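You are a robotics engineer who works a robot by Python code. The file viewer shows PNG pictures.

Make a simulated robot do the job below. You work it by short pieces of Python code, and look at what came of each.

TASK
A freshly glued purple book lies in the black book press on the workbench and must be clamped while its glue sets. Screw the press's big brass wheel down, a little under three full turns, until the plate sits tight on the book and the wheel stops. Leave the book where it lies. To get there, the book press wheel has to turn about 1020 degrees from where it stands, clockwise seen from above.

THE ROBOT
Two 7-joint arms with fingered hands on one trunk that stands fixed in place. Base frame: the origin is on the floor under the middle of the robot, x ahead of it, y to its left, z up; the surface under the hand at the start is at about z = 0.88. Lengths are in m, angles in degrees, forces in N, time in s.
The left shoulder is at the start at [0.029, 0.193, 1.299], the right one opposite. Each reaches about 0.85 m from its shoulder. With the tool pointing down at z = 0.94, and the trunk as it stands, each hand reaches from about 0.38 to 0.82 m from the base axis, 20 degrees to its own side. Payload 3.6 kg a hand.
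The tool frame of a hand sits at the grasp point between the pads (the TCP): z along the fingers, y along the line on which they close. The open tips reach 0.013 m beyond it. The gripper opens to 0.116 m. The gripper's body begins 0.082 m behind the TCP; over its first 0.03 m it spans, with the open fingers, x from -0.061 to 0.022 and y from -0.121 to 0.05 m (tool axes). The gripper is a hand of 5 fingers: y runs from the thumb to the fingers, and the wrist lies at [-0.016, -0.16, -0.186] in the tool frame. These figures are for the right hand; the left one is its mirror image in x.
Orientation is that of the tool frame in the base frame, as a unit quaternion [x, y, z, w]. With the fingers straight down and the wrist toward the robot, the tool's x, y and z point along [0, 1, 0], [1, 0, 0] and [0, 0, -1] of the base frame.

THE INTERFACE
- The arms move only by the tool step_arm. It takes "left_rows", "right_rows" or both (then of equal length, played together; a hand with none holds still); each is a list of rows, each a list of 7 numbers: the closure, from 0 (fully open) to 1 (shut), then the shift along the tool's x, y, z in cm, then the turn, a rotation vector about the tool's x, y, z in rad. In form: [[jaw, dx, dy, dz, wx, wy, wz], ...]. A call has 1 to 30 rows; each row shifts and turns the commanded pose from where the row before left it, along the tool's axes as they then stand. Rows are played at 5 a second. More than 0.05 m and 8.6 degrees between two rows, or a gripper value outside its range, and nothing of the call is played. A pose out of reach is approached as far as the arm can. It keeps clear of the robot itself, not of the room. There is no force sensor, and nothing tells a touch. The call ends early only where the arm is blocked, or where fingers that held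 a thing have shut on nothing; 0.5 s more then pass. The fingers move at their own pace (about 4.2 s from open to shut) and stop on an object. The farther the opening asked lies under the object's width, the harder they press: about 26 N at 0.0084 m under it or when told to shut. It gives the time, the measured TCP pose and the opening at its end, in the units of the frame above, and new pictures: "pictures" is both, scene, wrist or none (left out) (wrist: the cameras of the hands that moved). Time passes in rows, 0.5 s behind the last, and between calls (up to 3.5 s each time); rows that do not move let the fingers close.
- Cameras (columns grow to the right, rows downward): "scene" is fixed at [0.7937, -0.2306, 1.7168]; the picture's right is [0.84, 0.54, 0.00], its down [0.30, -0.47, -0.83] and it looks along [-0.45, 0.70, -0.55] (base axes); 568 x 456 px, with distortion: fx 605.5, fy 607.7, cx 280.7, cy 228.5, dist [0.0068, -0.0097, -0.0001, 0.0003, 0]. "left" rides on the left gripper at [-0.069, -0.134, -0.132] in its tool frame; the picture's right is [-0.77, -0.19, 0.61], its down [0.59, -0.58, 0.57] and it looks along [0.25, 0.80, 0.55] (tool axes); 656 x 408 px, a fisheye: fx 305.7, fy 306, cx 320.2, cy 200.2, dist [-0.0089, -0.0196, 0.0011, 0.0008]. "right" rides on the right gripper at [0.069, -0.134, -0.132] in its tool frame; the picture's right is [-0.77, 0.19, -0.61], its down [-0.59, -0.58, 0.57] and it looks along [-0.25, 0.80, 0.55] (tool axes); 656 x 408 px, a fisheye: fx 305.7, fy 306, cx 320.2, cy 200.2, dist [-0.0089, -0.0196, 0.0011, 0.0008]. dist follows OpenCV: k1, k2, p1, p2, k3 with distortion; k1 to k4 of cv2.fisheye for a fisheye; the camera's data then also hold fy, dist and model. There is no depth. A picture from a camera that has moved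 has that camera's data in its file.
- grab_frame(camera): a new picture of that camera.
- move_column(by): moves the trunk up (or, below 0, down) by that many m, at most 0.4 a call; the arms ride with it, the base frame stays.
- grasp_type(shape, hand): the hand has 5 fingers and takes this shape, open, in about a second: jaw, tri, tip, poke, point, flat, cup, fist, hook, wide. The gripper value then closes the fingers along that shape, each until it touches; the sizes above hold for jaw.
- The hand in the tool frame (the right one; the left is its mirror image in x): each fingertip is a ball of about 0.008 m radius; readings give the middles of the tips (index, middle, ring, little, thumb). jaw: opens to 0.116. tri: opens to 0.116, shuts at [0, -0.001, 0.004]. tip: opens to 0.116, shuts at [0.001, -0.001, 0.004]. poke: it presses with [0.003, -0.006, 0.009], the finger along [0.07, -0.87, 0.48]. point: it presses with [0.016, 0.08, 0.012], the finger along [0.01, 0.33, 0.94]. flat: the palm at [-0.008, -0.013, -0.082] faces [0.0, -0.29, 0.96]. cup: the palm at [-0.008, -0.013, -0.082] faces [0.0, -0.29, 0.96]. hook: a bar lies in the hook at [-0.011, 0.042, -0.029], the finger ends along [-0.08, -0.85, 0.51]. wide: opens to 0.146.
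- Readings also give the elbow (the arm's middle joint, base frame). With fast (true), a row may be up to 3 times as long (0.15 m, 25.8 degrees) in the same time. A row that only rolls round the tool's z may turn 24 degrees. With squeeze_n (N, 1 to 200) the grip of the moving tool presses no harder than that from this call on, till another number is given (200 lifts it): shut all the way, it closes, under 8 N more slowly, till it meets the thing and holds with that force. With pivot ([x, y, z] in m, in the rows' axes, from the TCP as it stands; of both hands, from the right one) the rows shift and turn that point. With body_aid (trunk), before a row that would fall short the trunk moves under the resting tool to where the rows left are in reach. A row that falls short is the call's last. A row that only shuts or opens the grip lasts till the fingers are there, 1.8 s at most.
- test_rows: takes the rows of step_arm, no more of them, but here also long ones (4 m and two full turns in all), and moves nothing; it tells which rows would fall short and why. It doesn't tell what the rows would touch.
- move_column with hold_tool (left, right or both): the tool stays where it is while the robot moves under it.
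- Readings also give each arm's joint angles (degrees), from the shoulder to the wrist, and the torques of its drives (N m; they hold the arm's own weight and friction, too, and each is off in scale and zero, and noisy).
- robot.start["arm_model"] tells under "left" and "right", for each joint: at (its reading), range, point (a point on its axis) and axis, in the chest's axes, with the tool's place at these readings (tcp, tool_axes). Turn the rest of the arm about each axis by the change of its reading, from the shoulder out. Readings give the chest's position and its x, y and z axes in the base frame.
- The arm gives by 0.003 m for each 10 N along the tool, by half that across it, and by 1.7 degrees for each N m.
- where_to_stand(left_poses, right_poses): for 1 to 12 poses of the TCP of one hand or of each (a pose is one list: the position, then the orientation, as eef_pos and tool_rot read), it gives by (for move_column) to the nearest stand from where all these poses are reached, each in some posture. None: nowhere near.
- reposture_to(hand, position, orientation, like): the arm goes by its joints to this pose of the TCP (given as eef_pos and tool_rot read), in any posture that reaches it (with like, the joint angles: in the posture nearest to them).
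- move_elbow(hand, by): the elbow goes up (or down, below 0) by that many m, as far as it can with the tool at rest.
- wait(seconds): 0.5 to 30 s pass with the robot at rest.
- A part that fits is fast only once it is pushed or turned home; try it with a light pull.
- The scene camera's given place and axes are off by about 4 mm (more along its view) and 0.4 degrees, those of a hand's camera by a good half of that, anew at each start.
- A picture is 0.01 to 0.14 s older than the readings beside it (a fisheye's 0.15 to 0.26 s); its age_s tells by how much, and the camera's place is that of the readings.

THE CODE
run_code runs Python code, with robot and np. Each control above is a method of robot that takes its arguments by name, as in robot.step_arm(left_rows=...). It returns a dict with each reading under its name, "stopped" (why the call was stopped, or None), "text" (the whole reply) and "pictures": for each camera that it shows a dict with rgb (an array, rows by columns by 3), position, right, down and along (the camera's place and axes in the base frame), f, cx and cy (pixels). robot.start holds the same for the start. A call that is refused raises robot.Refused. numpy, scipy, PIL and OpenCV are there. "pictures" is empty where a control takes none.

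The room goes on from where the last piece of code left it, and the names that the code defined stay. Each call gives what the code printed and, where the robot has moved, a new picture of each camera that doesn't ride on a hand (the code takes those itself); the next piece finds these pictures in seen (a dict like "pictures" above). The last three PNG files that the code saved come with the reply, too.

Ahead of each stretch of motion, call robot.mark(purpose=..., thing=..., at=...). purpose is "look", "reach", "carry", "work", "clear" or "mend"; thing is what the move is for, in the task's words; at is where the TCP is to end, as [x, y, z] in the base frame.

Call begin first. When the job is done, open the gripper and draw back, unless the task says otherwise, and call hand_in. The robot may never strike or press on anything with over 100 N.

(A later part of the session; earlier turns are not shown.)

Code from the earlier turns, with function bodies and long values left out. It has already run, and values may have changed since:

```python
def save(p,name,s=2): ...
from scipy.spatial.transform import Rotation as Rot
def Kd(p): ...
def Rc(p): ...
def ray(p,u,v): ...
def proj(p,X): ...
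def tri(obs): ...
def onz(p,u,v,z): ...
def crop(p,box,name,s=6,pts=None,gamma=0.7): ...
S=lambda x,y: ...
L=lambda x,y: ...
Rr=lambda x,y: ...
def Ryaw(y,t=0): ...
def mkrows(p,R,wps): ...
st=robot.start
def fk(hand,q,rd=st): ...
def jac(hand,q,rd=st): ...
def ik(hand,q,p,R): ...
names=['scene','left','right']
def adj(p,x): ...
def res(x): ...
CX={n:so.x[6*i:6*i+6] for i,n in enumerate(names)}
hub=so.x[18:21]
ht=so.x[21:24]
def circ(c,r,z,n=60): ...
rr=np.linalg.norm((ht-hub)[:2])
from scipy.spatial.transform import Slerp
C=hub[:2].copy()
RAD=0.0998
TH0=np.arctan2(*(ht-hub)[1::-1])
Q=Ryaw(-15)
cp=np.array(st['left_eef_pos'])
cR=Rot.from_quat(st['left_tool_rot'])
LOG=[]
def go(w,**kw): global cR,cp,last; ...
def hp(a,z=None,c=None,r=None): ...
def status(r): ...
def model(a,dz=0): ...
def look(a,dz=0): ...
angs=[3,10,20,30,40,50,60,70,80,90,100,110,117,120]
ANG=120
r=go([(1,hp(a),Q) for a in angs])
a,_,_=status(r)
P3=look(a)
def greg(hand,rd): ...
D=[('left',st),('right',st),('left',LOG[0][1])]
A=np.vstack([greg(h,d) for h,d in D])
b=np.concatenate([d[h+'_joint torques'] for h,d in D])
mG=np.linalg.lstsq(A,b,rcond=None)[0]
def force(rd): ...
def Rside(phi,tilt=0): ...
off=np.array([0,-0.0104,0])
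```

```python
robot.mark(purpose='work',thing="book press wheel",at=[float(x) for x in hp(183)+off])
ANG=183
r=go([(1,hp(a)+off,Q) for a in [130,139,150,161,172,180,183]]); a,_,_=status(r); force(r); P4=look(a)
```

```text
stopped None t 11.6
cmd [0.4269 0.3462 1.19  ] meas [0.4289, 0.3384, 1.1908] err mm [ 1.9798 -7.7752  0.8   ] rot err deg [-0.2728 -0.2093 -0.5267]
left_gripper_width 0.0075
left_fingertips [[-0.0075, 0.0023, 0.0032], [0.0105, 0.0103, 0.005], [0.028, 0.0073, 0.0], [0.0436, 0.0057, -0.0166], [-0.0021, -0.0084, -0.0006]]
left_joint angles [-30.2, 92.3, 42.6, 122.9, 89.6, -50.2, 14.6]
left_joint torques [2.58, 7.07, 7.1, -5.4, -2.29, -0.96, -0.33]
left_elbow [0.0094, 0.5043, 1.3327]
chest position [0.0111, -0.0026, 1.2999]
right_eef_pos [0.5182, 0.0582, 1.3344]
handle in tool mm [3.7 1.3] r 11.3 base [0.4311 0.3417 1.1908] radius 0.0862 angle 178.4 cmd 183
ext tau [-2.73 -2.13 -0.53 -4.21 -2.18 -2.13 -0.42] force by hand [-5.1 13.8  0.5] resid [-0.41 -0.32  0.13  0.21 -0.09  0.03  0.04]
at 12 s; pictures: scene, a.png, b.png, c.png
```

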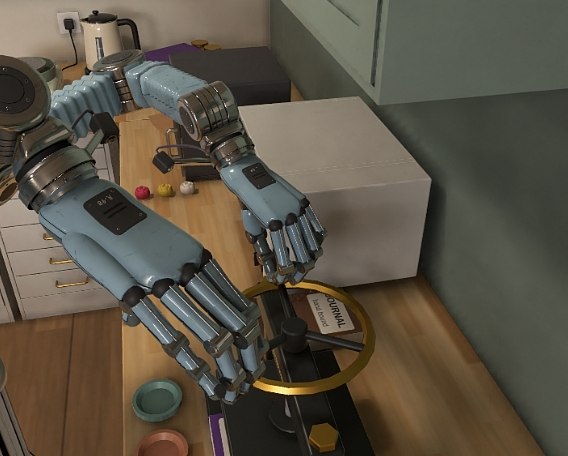

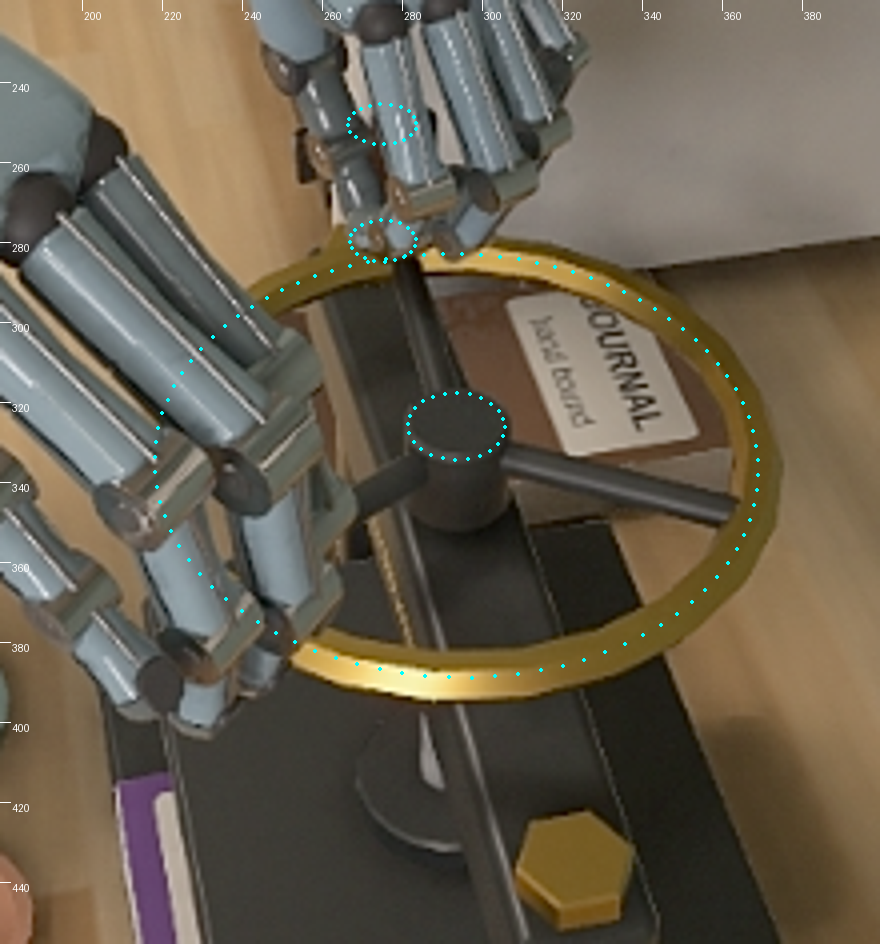

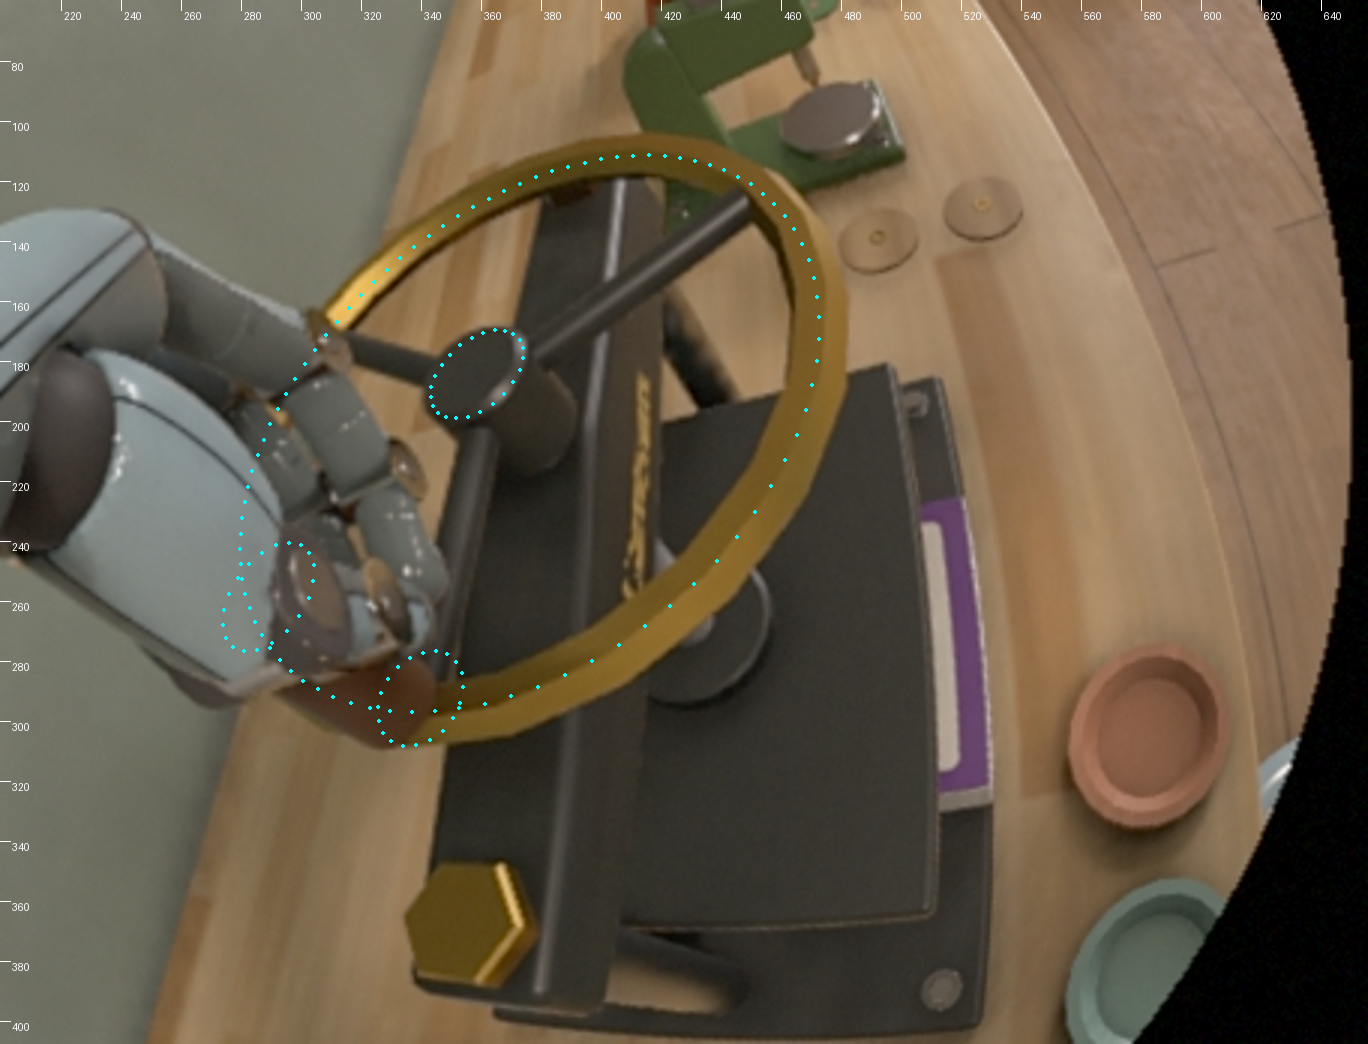

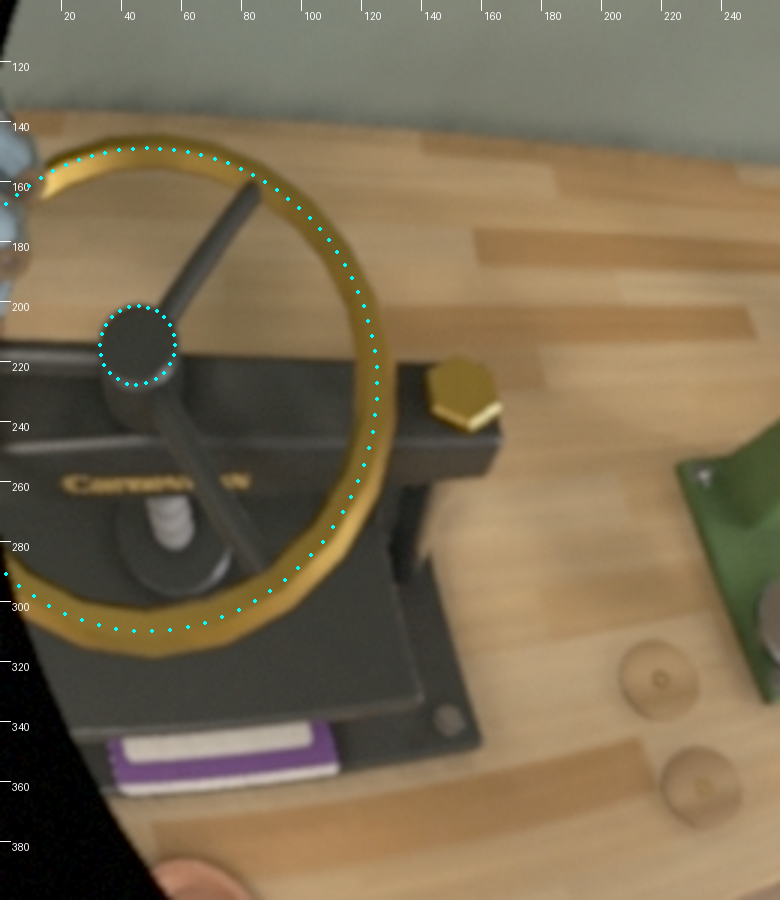

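```python
Qs=Rside(10,8)
gpt=np.array([0.036,0.012,-0.045])   # where the handle is to pass through the open hook (tool frame)
pb=hp(182,1.262)-Qs.apply(gpt); print(pb)
p1=cp+np.array([0.002,-0.007,0])
w=[(0.85,cp+np.array([0.001,-0.004,0]),Q),(0.75,p1,Q),(0.7,p1+[0,0,0.003],Q),(0.65,p1+[0,0,0.012],Q),(0.6,p1+[0,0,0.03],Q),(0.55,p1+[0,0,0.052],Q)]
pa=w[-1][1]; sl=Slerp([0,1],Rot.concatenate([Q,Qs])); print(np.degrees((Q.inv()*Qs).magnitude()))
ss=np.cumsum([.4,.8,1,1,1,1,1,1,1,1,1,.8,.4]); ss/=ss[-1]
for s in ss:
    p=pa+(pb-pa)*s; p[2]=pa[2]+(pb[2]-pa[2])*(1-(1-s)**3)
    w.append((0.55*(1-s),p,sl(s)))
t=robot.test_rows(left_rows=mkrows(cp,cR,w))['text']; print(t)
if t.startswith('every'):
    robot.mark(purpose='mend',thing="handle of the book press wheel",at=[float(x) for x in pb])
    r=go(w)
    if r['stopped'] is None:
        r=robot.grasp_type(shape='hook',hand='left'); last=r; print(r['text'])
    P5={c:robot.grab_frame(camera=c)['pictures'][c] for c in names}
    crop(P5['scene'],(140,100,380,340),'a.png',4,proj(adj(P5['scene'],CX['scene']),model(182)))
    crop(P5['left'],(100,60,556,408),'b.png',3,proj(P5['left'],model(182)))
```

```text
[0.4257 0.3064 1.2947]
89.04931758043905
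every row is in reach
left fingertips at the last pose, as now bent (base frame): [[0.429, 0.303, 1.302], [0.435, 0.304, 1.283], [0.43, 0.309, 1.266], [0.424, 0.326, 1.251], [0.418, 0.304, 1.297]]
stopped None t 15.7
cmd [0.4257 0.3064 1.2947] meas [0.4253, 0.307, 1.2947] err mm [-0.4102  0.5517 -0.0008] rot err deg [-0.007   0.0376 -0.1085]
left_gripper_width 0.1157
left_fingertips [[-0.0096, 0.0661, 0.0049], [0.009, 0.0652, 0.005], [0.0289, 0.0666, -0.0002], [0.0443, 0.0661, -0.0197], [-0.0012, -0.0664, 0.0037]]
left_joint angles [-28.3, 71.8, 41.0, 121.0, 124.6, -31.8, 50.6]
left_joint torques [3.46, 10.78, 7.76, 1.49, 0.45, 1.4, -0.22]
left_elbow [-0.0388, 0.493, 1.2328]
chest position [0.0091, -0.0007, 1.3]
right_eef_pos [0.5161, 0.0594, 1.3346]
time_s: 17.3
left_eef_pos: [0.4263, 0.3067, 1.2949]
left_tool_rot: [0.447, 0.588, -0.462, 0.49]
left_gripper_width: 0.0401
left_shape: hook
left_fingertips: [[-0.0072, 0.0342, -0.0107], [0.0109, 0.0453, -0.0001], [0.0298, 0.037, -0.0067], [0.0499, 0.0216, -0.0232], [-0.0499, 0.0437, -0.0549]]
left_joint angles: [-28.2, 71.9, 40.9, 121.0, 124.6, -31.6, 50.7]
left_joint torques: [2.79, 11.21, 7.32, 1.17, 0.35, 1.37, -0.19]
left_elbow: [-0.0432, 0.4917, 1.2359]
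right_eef_pos: [0.5162, 0.0595, 1.3346]
right_tool_rot: [0.707, 0.707, -0.001, -0.001]
right_gripper_width: 0.1157
right_shape: jaw
right_fingertips: [[0.0091, 0.0657, 0.005], [-0.0103, 0.0658, 0.0044], [-0.0289, 0.0662, 0.0007], [-0.044, 0.0657, -0.0194], [-0.0003, -0.0674, 0.0037]]
right_joint angles: [107.9, 37.5, -59.7, 100.1, -114.9, 99.9, -99.5]
right_joint torques: [14.9, 3.93, 8.94, -1.53, -1.95, -0.08, 0.04]
right_elbow: [0.3366, -0.2325, 1.4425]
trunk travel left (down, up): [-0.492, 0.27]
chest position: [0.0092, -0.0007, 1.3]
chest axes: [[0.9995, 0.0, -0.0328], [0.0, 1.0, -0.0002], [0.0328, 0.0002, 0.9995]]
at 17 s; pictures: scene, a.png, b.png
```

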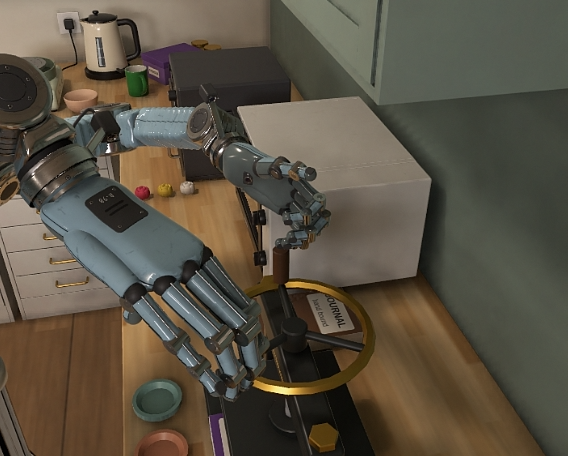

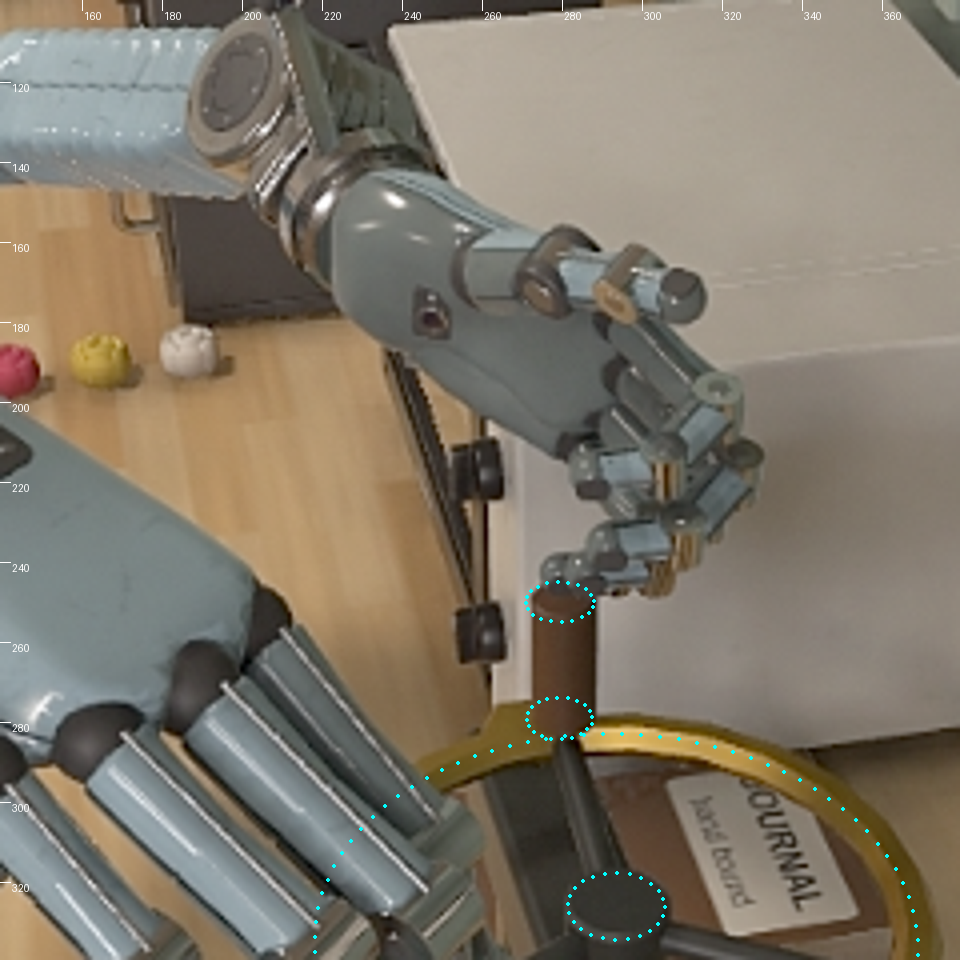

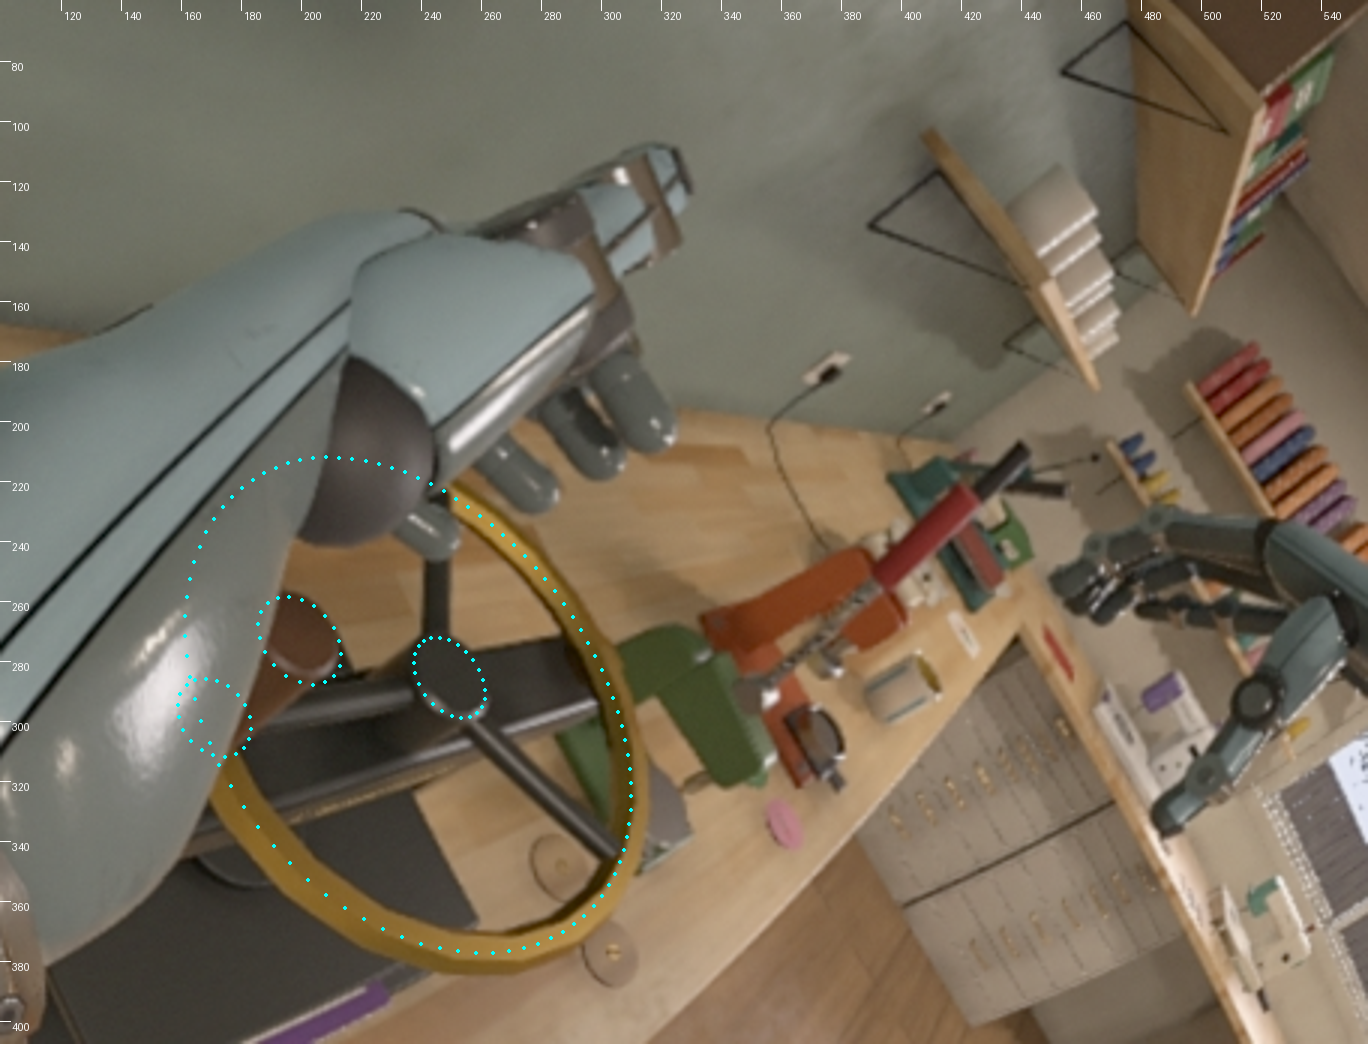

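```python
def intool(p,u,v,xt,rd):
    o,d=ray(p,u,v); Ri=Rot.from_quat(rd['left_tool_rot']).inv(); o=Ri.apply(o-rd['left_eef_pos']); d=Ri.apply(d); return o+d*(xt-o[0])/d[0]
def tool2base(X,rd): return np.array(rd['left_eef_pos'])+Rot.from_quat(rd['left_tool_rot']).apply(X)
ps=adj(P5['scene'],CX['scene'])
for nm,(x,y),xt in [('little mcp',(580,445),0.044),('mid mcp',(620,385),0.01),('index pip top',(718,388),-0.022),('index dip top',(665,445),-0.018),('mid pip',(745,458),0.0),('index tip',(588,468),-0.007),('little tip',(558,572),0.05),('thumb',(680,295),-0.05)]:
    print(nm,intool(ps,140+x/4-.5,100+y/4-.5,xt,last))
crop(P5['scene'],(220,150,340,270),'a.png',9,proj(ps,tool2base(np.r_[last['left_fingertips'],[[0.008,-0.013,-0.082],[0.011,0.042,-0.029]]],last)),gamma=0.6)
```

```text
little mcp [ 0.044   0.004  -0.0814]
mid mcp [ 0.01    0.0176 -0.0784]
index pip top [-0.022   0.0594 -0.0524]
index dip top [-0.018   0.0531 -0.0221]
mid pip [ 0.      0.0725 -0.0492]
index tip [-0.007   0.0313 -0.0129]
little tip [ 0.05    0.0208 -0.0227]
thumb [-0.05    0.0417 -0.0567]
at 17 s; pictures: a.png
```

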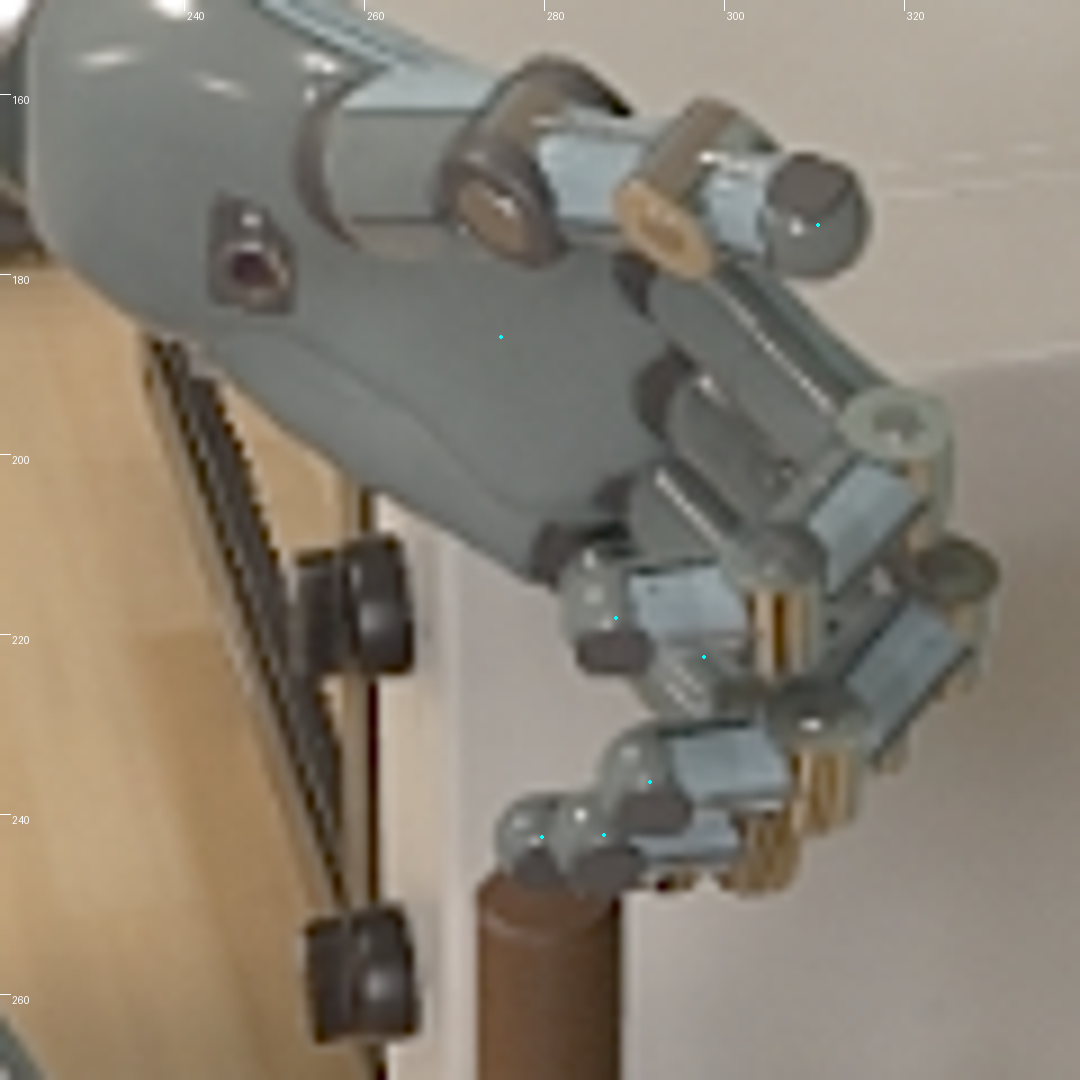

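```python
def tcp_for(a,yz,z):
    o=Qs.apply([0.036,*yz]); h=hp(a); return np.array([h[0]-o[0],h[1]-o[1],z])
w=[(0,tcp_for(182,(0.010,-0.047),1.288),Qs),(0,tcp_for(182,(0.006,-0.05),1.272),Qs),(0.05,tcp_for(182,(0.002,-0.053),1.255),Qs),(0.15,tcp_for(182,(-0.003,-0.056),1.243),Qs),(0.25,tcp_for(182,(-0.007,-0.059),1.237),Qs),(0.35,tcp_for(182,(-0.01,-0.062),1.235),Qs)]
robot.mark(purpose='reach',thing="handle of the book press wheel",at=[float(x) for x in w[-1][1]])
r=go(w); force(r)
def hin(a,rd,z=1.205): return Rot.from_quat(rd['left_tool_rot']).inv().apply(hp(a,z)-rd['left_eef_pos'])
print(hin(182,r))
def look2(a,box=(200,170,400,400)):
    Pn={c:robot.grab_frame(camera=c)['pictures'][c] for c in names}; Mm=model(a)
    sp=np.array([hp(a+120*k,hub[2]-0.008,r=x) for k in range(3) for x in np.arange(0.025,0.1,0.01)]); Mm=np.r_[Mm,sp]
    crop(Pn['scene'],box,'a.png',5,proj(adj(Pn['scene'],CX['scene']),Mm))
    crop(Pn['left'],(100,100,440,408),'b.png',3,proj(Pn['left'],Mm))
    crop(Pn['right'],(0,80,230,380),'c.png',3,proj(adj(Pn['right'],CX['right']),Mm))
    return Pn
P6=look2(182)
```

```text
stopped None t 19.0
cmd [0.4501 0.2937 1.235 ] meas [0.4497, 0.2941, 1.2341] err mm [-0.3992  0.4303 -0.9   ] rot err deg [-0.0709 -0.0203 -0.2834]
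left_gripper_width 0.0278
left_fingertips [[-0.0086, 0.0119, -0.0186], [0.0104, 0.0154, -0.0128], [0.0288, 0.0106, -0.0168], [0.0479, 0.0005, -0.0344], [-0.0415, 0.0467, -0.0571]]
left_joint angles [-21.1, 68.8, 25.9, 119.3, 120.8, -27.0, 44.9]
left_joint torques [3.91, 11.91, 7.61, 2.45, 0.28, 1.3, -0.13]
left_elbow [-0.0235, 0.4872, 1.2034]
chest position [0.0092, -0.0007, 1.3]
right_eef_pos [0.5162, 0.0595, 1.3346]
ext tau [-0.56  1.25  0.01  0.52 -0.18  0.2  -0.09] force by hand [ 2.3 -1.5 -0.1] resid [-0.95  1.04  0.22  0.3  -0.17  0.13 -0.09]
[ 0.0361 -0.01   -0.0615]
at 19 s; pictures: scene, a.png, b.png, c.png
```

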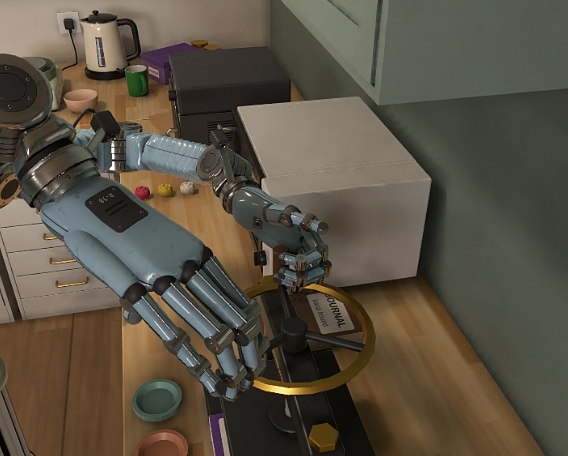

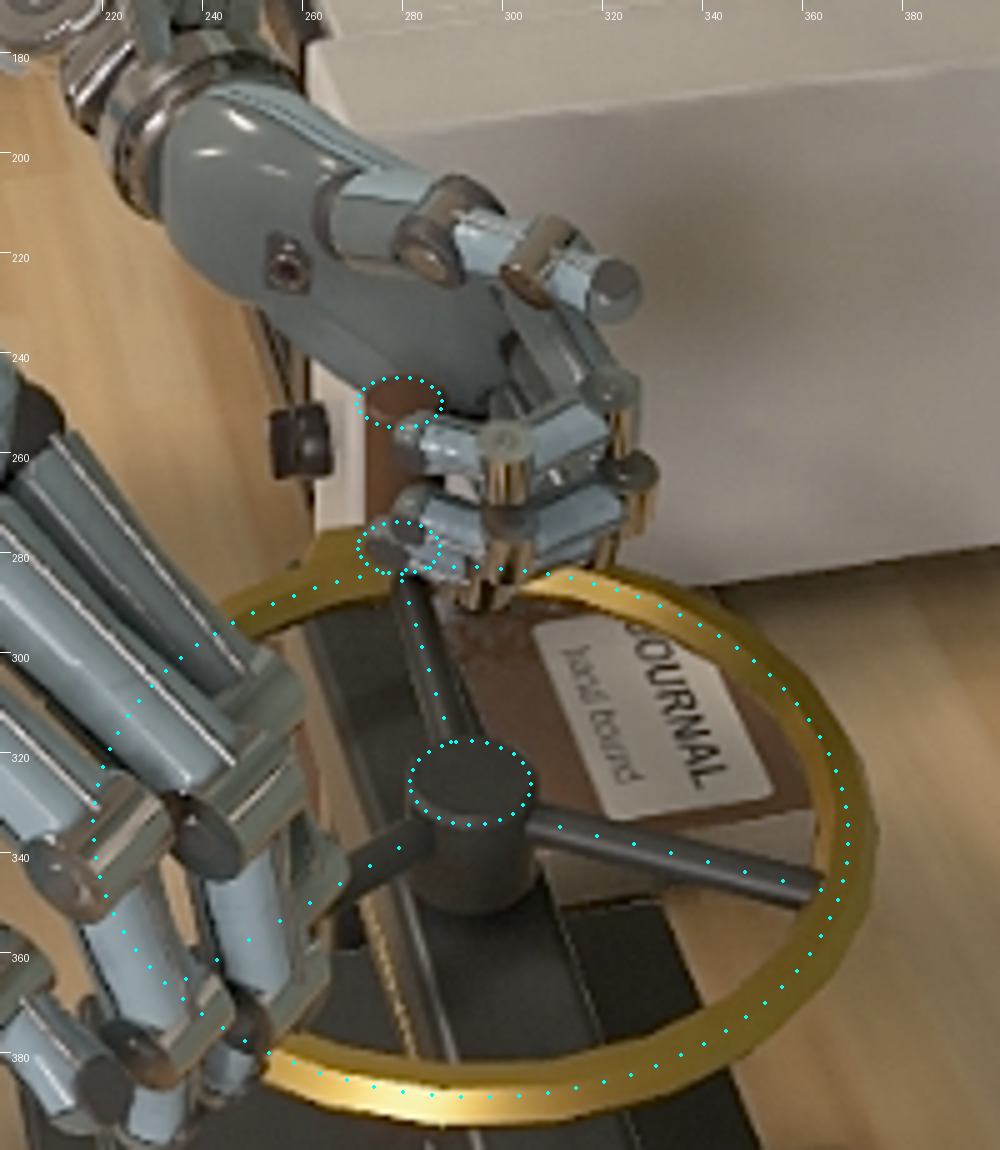

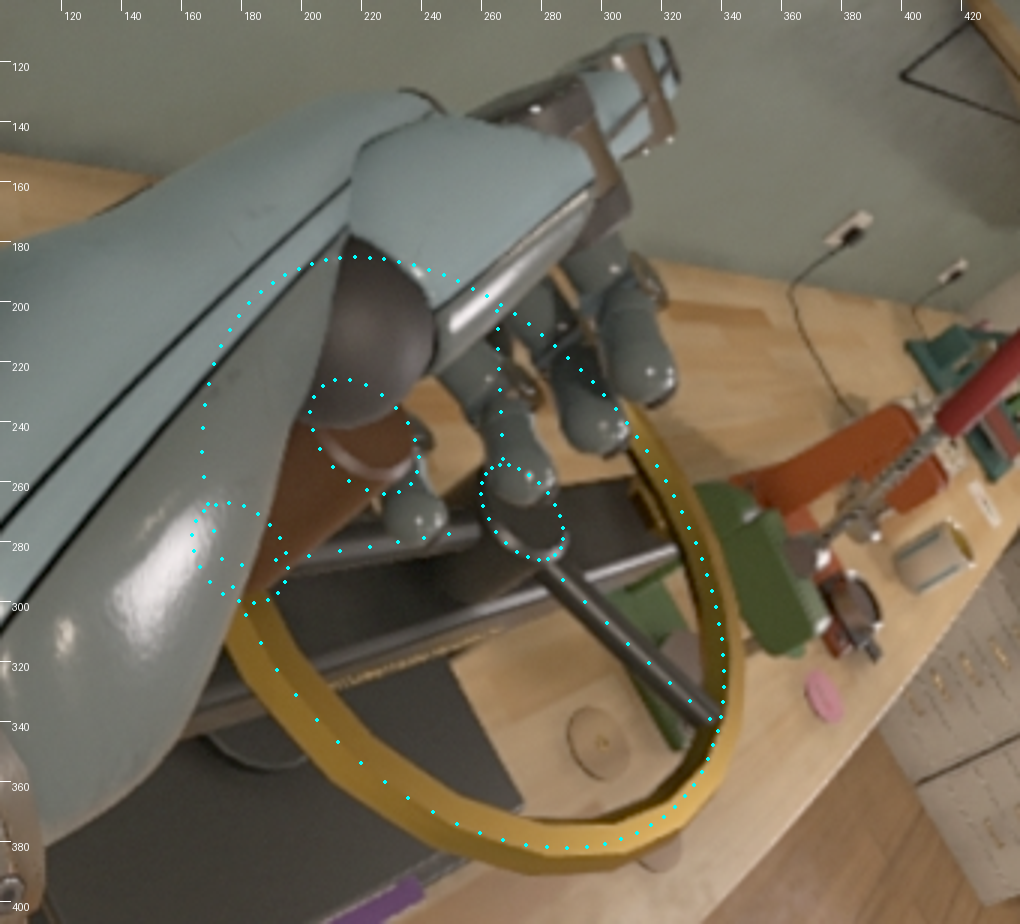

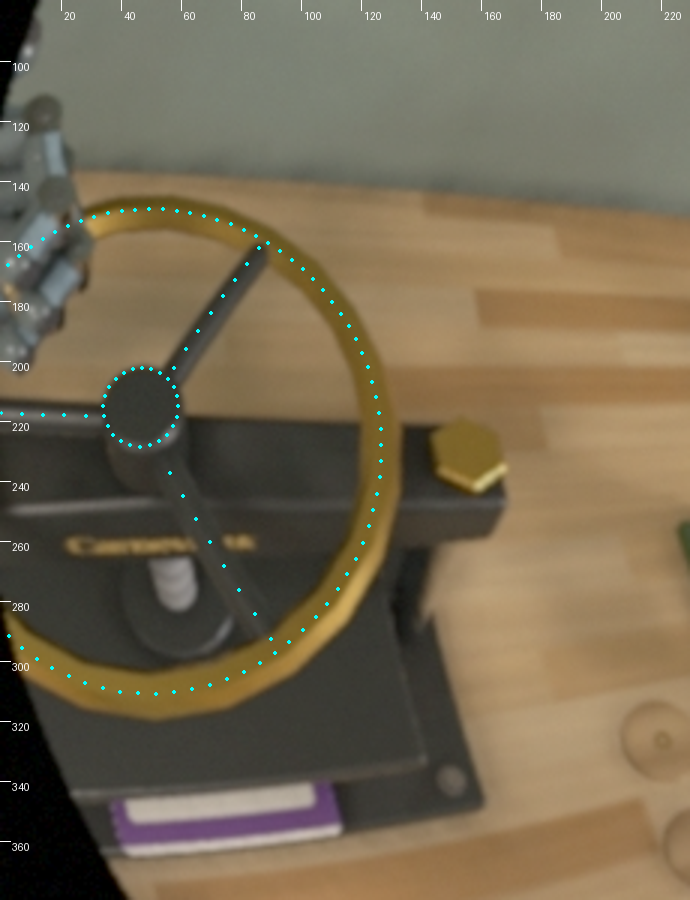

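```python
ps6=adj(P6['scene'],CX['scene'])
for nm,(x,y),xt in [('index pip top',(608,385),-0.022),('index dip top',(505,440),-0.018),('mid pip',(632,470),0.0),('mid dip',(508,520),0.001),('index tip',(412,440),-0.0086),('mid tip',(412,512),0.0104)]:
    print(nm,intool(ps6,200+x/5-.5,170+y/5-.5,xt,last))
print('open')
rd5={'left_eef_pos':np.array([0.4263, 0.3067, 1.2949]),'left_tool_rot':[0.447, 0.588, -0.462, 0.49]}
for nm,(x,y),xt in [('index pip top',(897,422),-0.022),('index dip top',(778,552),-0.018),('mid pip',(950,570),0.0),('mid dip',(820,715),0.001),('mid tip',(642,775),0.0109),('mid mcp',(680,385),0.01)]:
    print(nm,intool(ps,220+x/9-.5,150+y/9-.5,xt,rd5))
```

```text
index pip top [-0.022   0.0519 -0.0462]
index dip top [-0.018   0.0339 -0.0187]
mid pip [ 0.      0.0629 -0.0414]
mid dip [ 0.001   0.0398 -0.0103]
index tip [-0.0086  0.0091 -0.0172]
mid tip [ 0.0104  0.0132 -0.0108]
open
index pip top [-0.022   0.0596 -0.0527]
index dip top [-0.018   0.0533 -0.022 ]
mid pip [ 0.      0.0709 -0.0511]
mid dip [ 0.001   0.0649 -0.0135]
mid tip [ 0.0109  0.0437 -0.0009]
mid mcp [ 0.01    0.0154 -0.086 ]
at 19 s; pictures: none, as the robot has not moved
```

```python
w=[(0.35,tcp_for(183,(-0.011,-0.065),1.231),Qs),(0.35,tcp_for(183,(-0.013,-0.067),1.228),Qs)]
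robot.mark(purpose='reach',thing="handle of the book press wheel",at=[float(x) for x in w[-1][1]])
r=go(w); f=force(r)
if np.linalg.norm(f)<12:
    r=robot.grasp_type(shape='fist',hand='left'); last=r; print(r['text']); force(r); print(hin(183,r))
P7=look2(183)
```

```text
stopped None t 19.9
cmd [0.4552 0.2905 1.228 ] meas [0.456, 0.2894, 1.227] err mm [ 0.8443 -1.0769 -1.    ] rot err deg [-0.0709 -0.0203 -0.2834]
left_gripper_width 0.0262
left_fingertips [[-0.0077, 0.0088, -0.0199], [0.0112, 0.0133, -0.0144], [0.0286, 0.0047, -0.0188], [0.0475, -0.0038, -0.0351], [-0.0496, 0.0439, -0.0566]]
left_joint angles [-20.1, 69.5, 23.3, 118.8, 121.4, -25.2, 43.6]
left_joint torques [3.78, 11.8, 7.56, 2.48, 0.22, 1.26, -0.13]
left_elbow [-0.018, 0.4874, 1.2058]
chest position [0.0093, -0.0006, 1.2999]
right_eef_pos [0.5163, 0.0596, 1.3346]
ext tau [-0.91  1.1  -0.1   0.49 -0.22  0.18 -0.09] force by hand [ 1.7 -1.1 -0.4] resid [-1.08  0.97  0.17  0.38 -0.18  0.18 -0.08]
time_s: 21.5
left_eef_pos: [0.4565, 0.2905, 1.2273]
left_tool_rot: [0.45, 0.586, -0.463, 0.49]
left_gripper_width: 0.0
left_shape: fist
left_fingertips: [[-0.0078, -0.0202, -0.05], [0.0109, -0.0267, -0.0483], [0.0259, -0.031, -0.0557], [0.0379, -0.031, -0.0583], [-0.0275, 0.0298, -0.0262]]
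left_joint angles: [-19.5, 69.1, 23.1, 118.5, 121.7, -25.8, 42.9]
left_joint torques: [4.48, 11.34, 7.82, 2.73, 0.57, 1.08, -0.09]
left_elbow: [-0.0158, 0.4899, 1.2018]
right_eef_pos: [0.5184, 0.0601, 1.3336]
right_tool_rot: [0.707, 0.707, -0.001, -0.001]
right_gripper_width: 0.1157
right_shape: jaw
right_fingertips: [[0.0091, 0.0657, 0.005], [-0.0103, 0.0658, 0.0044], [-0.0289, 0.0662, 0.0007], [-0.044, 0.0657, -0.0194], [-0.0003, -0.0674, 0.0037]]
right_joint angles: [107.9, 37.5, -59.7, 100.1, -114.9, 99.9, -99.5]
right_joint torques: [15.08, 4.04, 9.03, -1.61, -1.94, -0.08, 0.06]
right_elbow: [0.3366, -0.2325, 1.4425]
trunk travel left (down, up): [-0.492, 0.27]
chest position: [0.0109, 0.0015, 1.3001]
chest axes: [[0.9994, -0.0005, -0.0341], [0.0004, 1.0, -0.0006], [0.0341, 0.0005, 0.9994]]
ext tau [-0.26  0.6   0.17  0.69  0.11  0.01 -0.05] force by hand [-0.7 -0.7  0.7] resid [-0.54  0.52  0.03  0.14 -0.02  0.09 -0.05]
[ 0.0304 -0.0157 -0.0676]
at 21 s; pictures: scene, a.png, b.png, c.png
```

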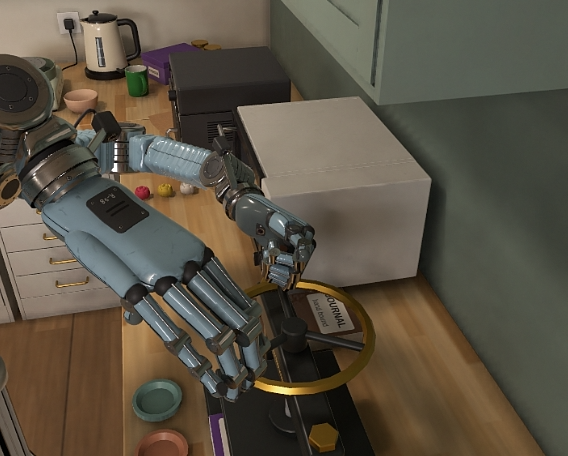

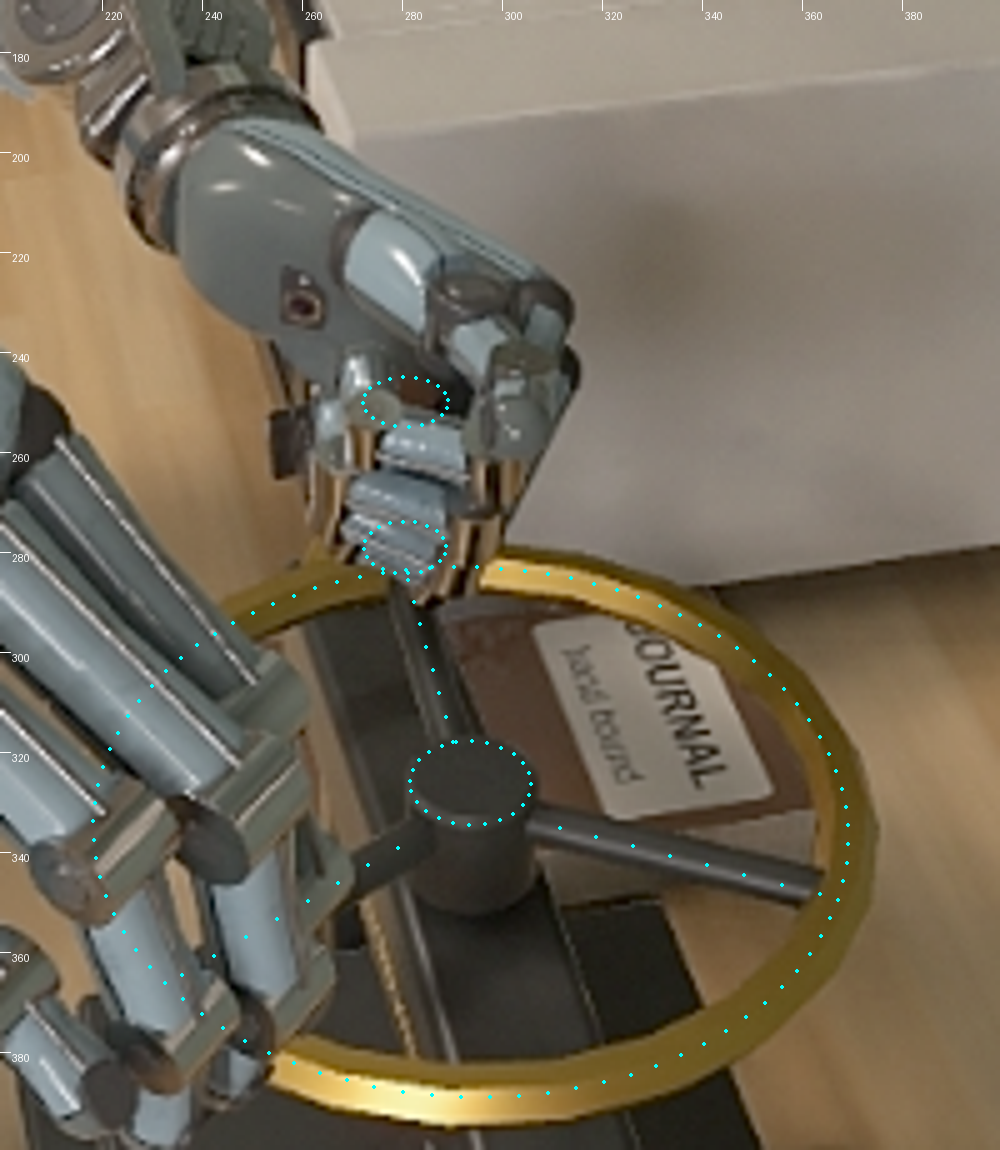

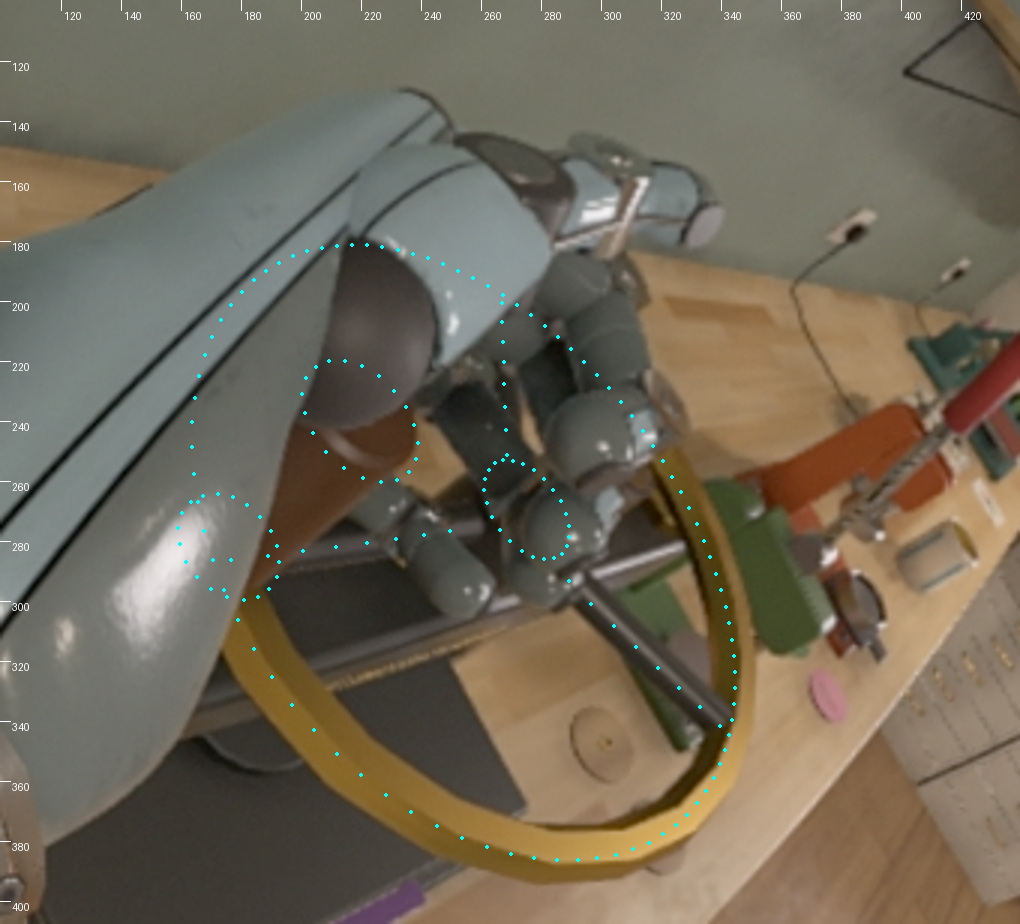

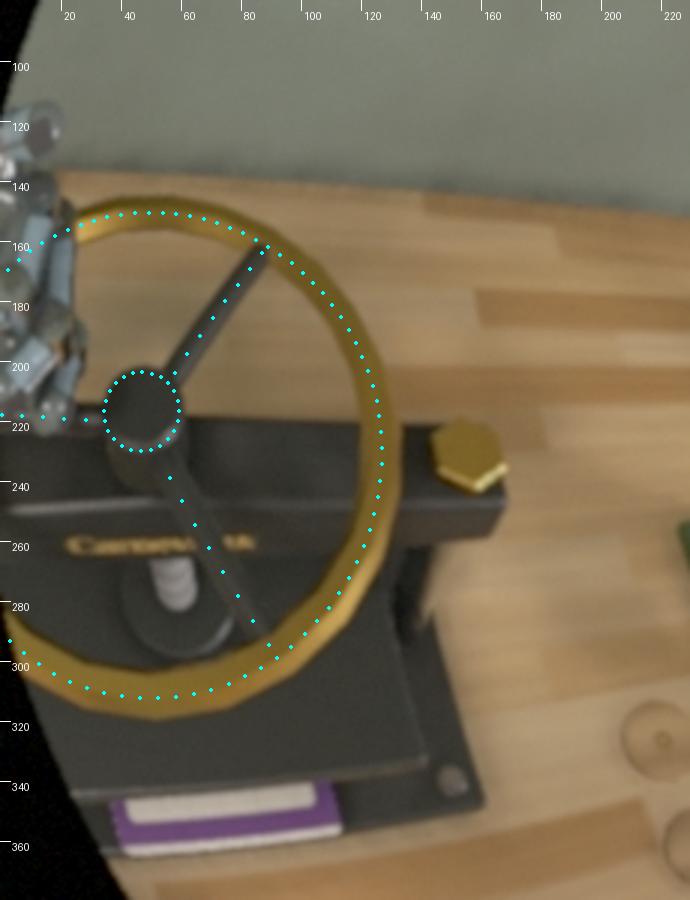

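```python
YZ=(-0.013,-0.063); ZF=1.226
def fp(a,dr=0.001):
    o=Qs.apply([0.036,*YZ]); h=hp(a,r=RAD+dr); return np.array([h[0]-o[0],h[1]-o[1],ZF])
angs=[187,195]+list(range(207,352,12))+[360,364]
w=[(0,fp(a),Qs) for a in angs]
t=robot.test_rows(left_rows=mkrows(cp,cR,w))['text']; print(t[:200])
if t.startswith('every'):
    robot.mark(purpose='work',thing="book press wheel",at=[float(x) for x in w[-1][1]])
    r=go(w); force(r); print(hin(360,r)); P8=look2(360,(190,230,400,456))
```

```text
every row is in reach
left fingertips at the last pose, as now bent (base frame): [[0.56, 0.189, 1.241], [0.552, 0.187, 1.222], [0.545, 0.195, 1.209], [0.543, 0.198, 1.197], [0.616, 0.173, 1.252]]
stopped None t 25.5
cmd [0.588  0.1447 1.226 ] meas [0.5916, 0.1393, 1.2263] err mm [ 3.6436 -5.362   0.3   ] rot err deg [-0.697  -1.4099 -1.3379]
left_gripper_width 0.1083
left_fingertips [[-0.0012, -0.0202, -0.0626], [0.013, -0.0265, -0.0542], [0.0263, -0.0315, -0.06], [0.0383, -0.0317, -0.0637], [-0.025, 0.0128, -0.021]]
left_joint angles [28.0, 64.5, -22.3, 112.2, 54.5, -19.0, 106.6]
left_joint torques [6.56, 12.74, 7.89, 2.31, -0.19, 0.39, 0.06]
left_elbow [0.1633, 0.4561, 1.1903]
chest position [0.0125, -0.001, 1.2998]
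right_eef_pos [0.5196, 0.0583, 1.3337]
ext tau [-5.27  3.59 -0.19 -0.21 -0.   -1.1   0.1 ] force by hand [-19.1  14.8  -2.9] resid [ 0.16 -0.09  0.23  0.24 -0.04 -0.23  0.25]
[ 0.0283 -0.0134 -0.0743]
at 25 s; pictures: scene, a.png, b.png, c.png
```

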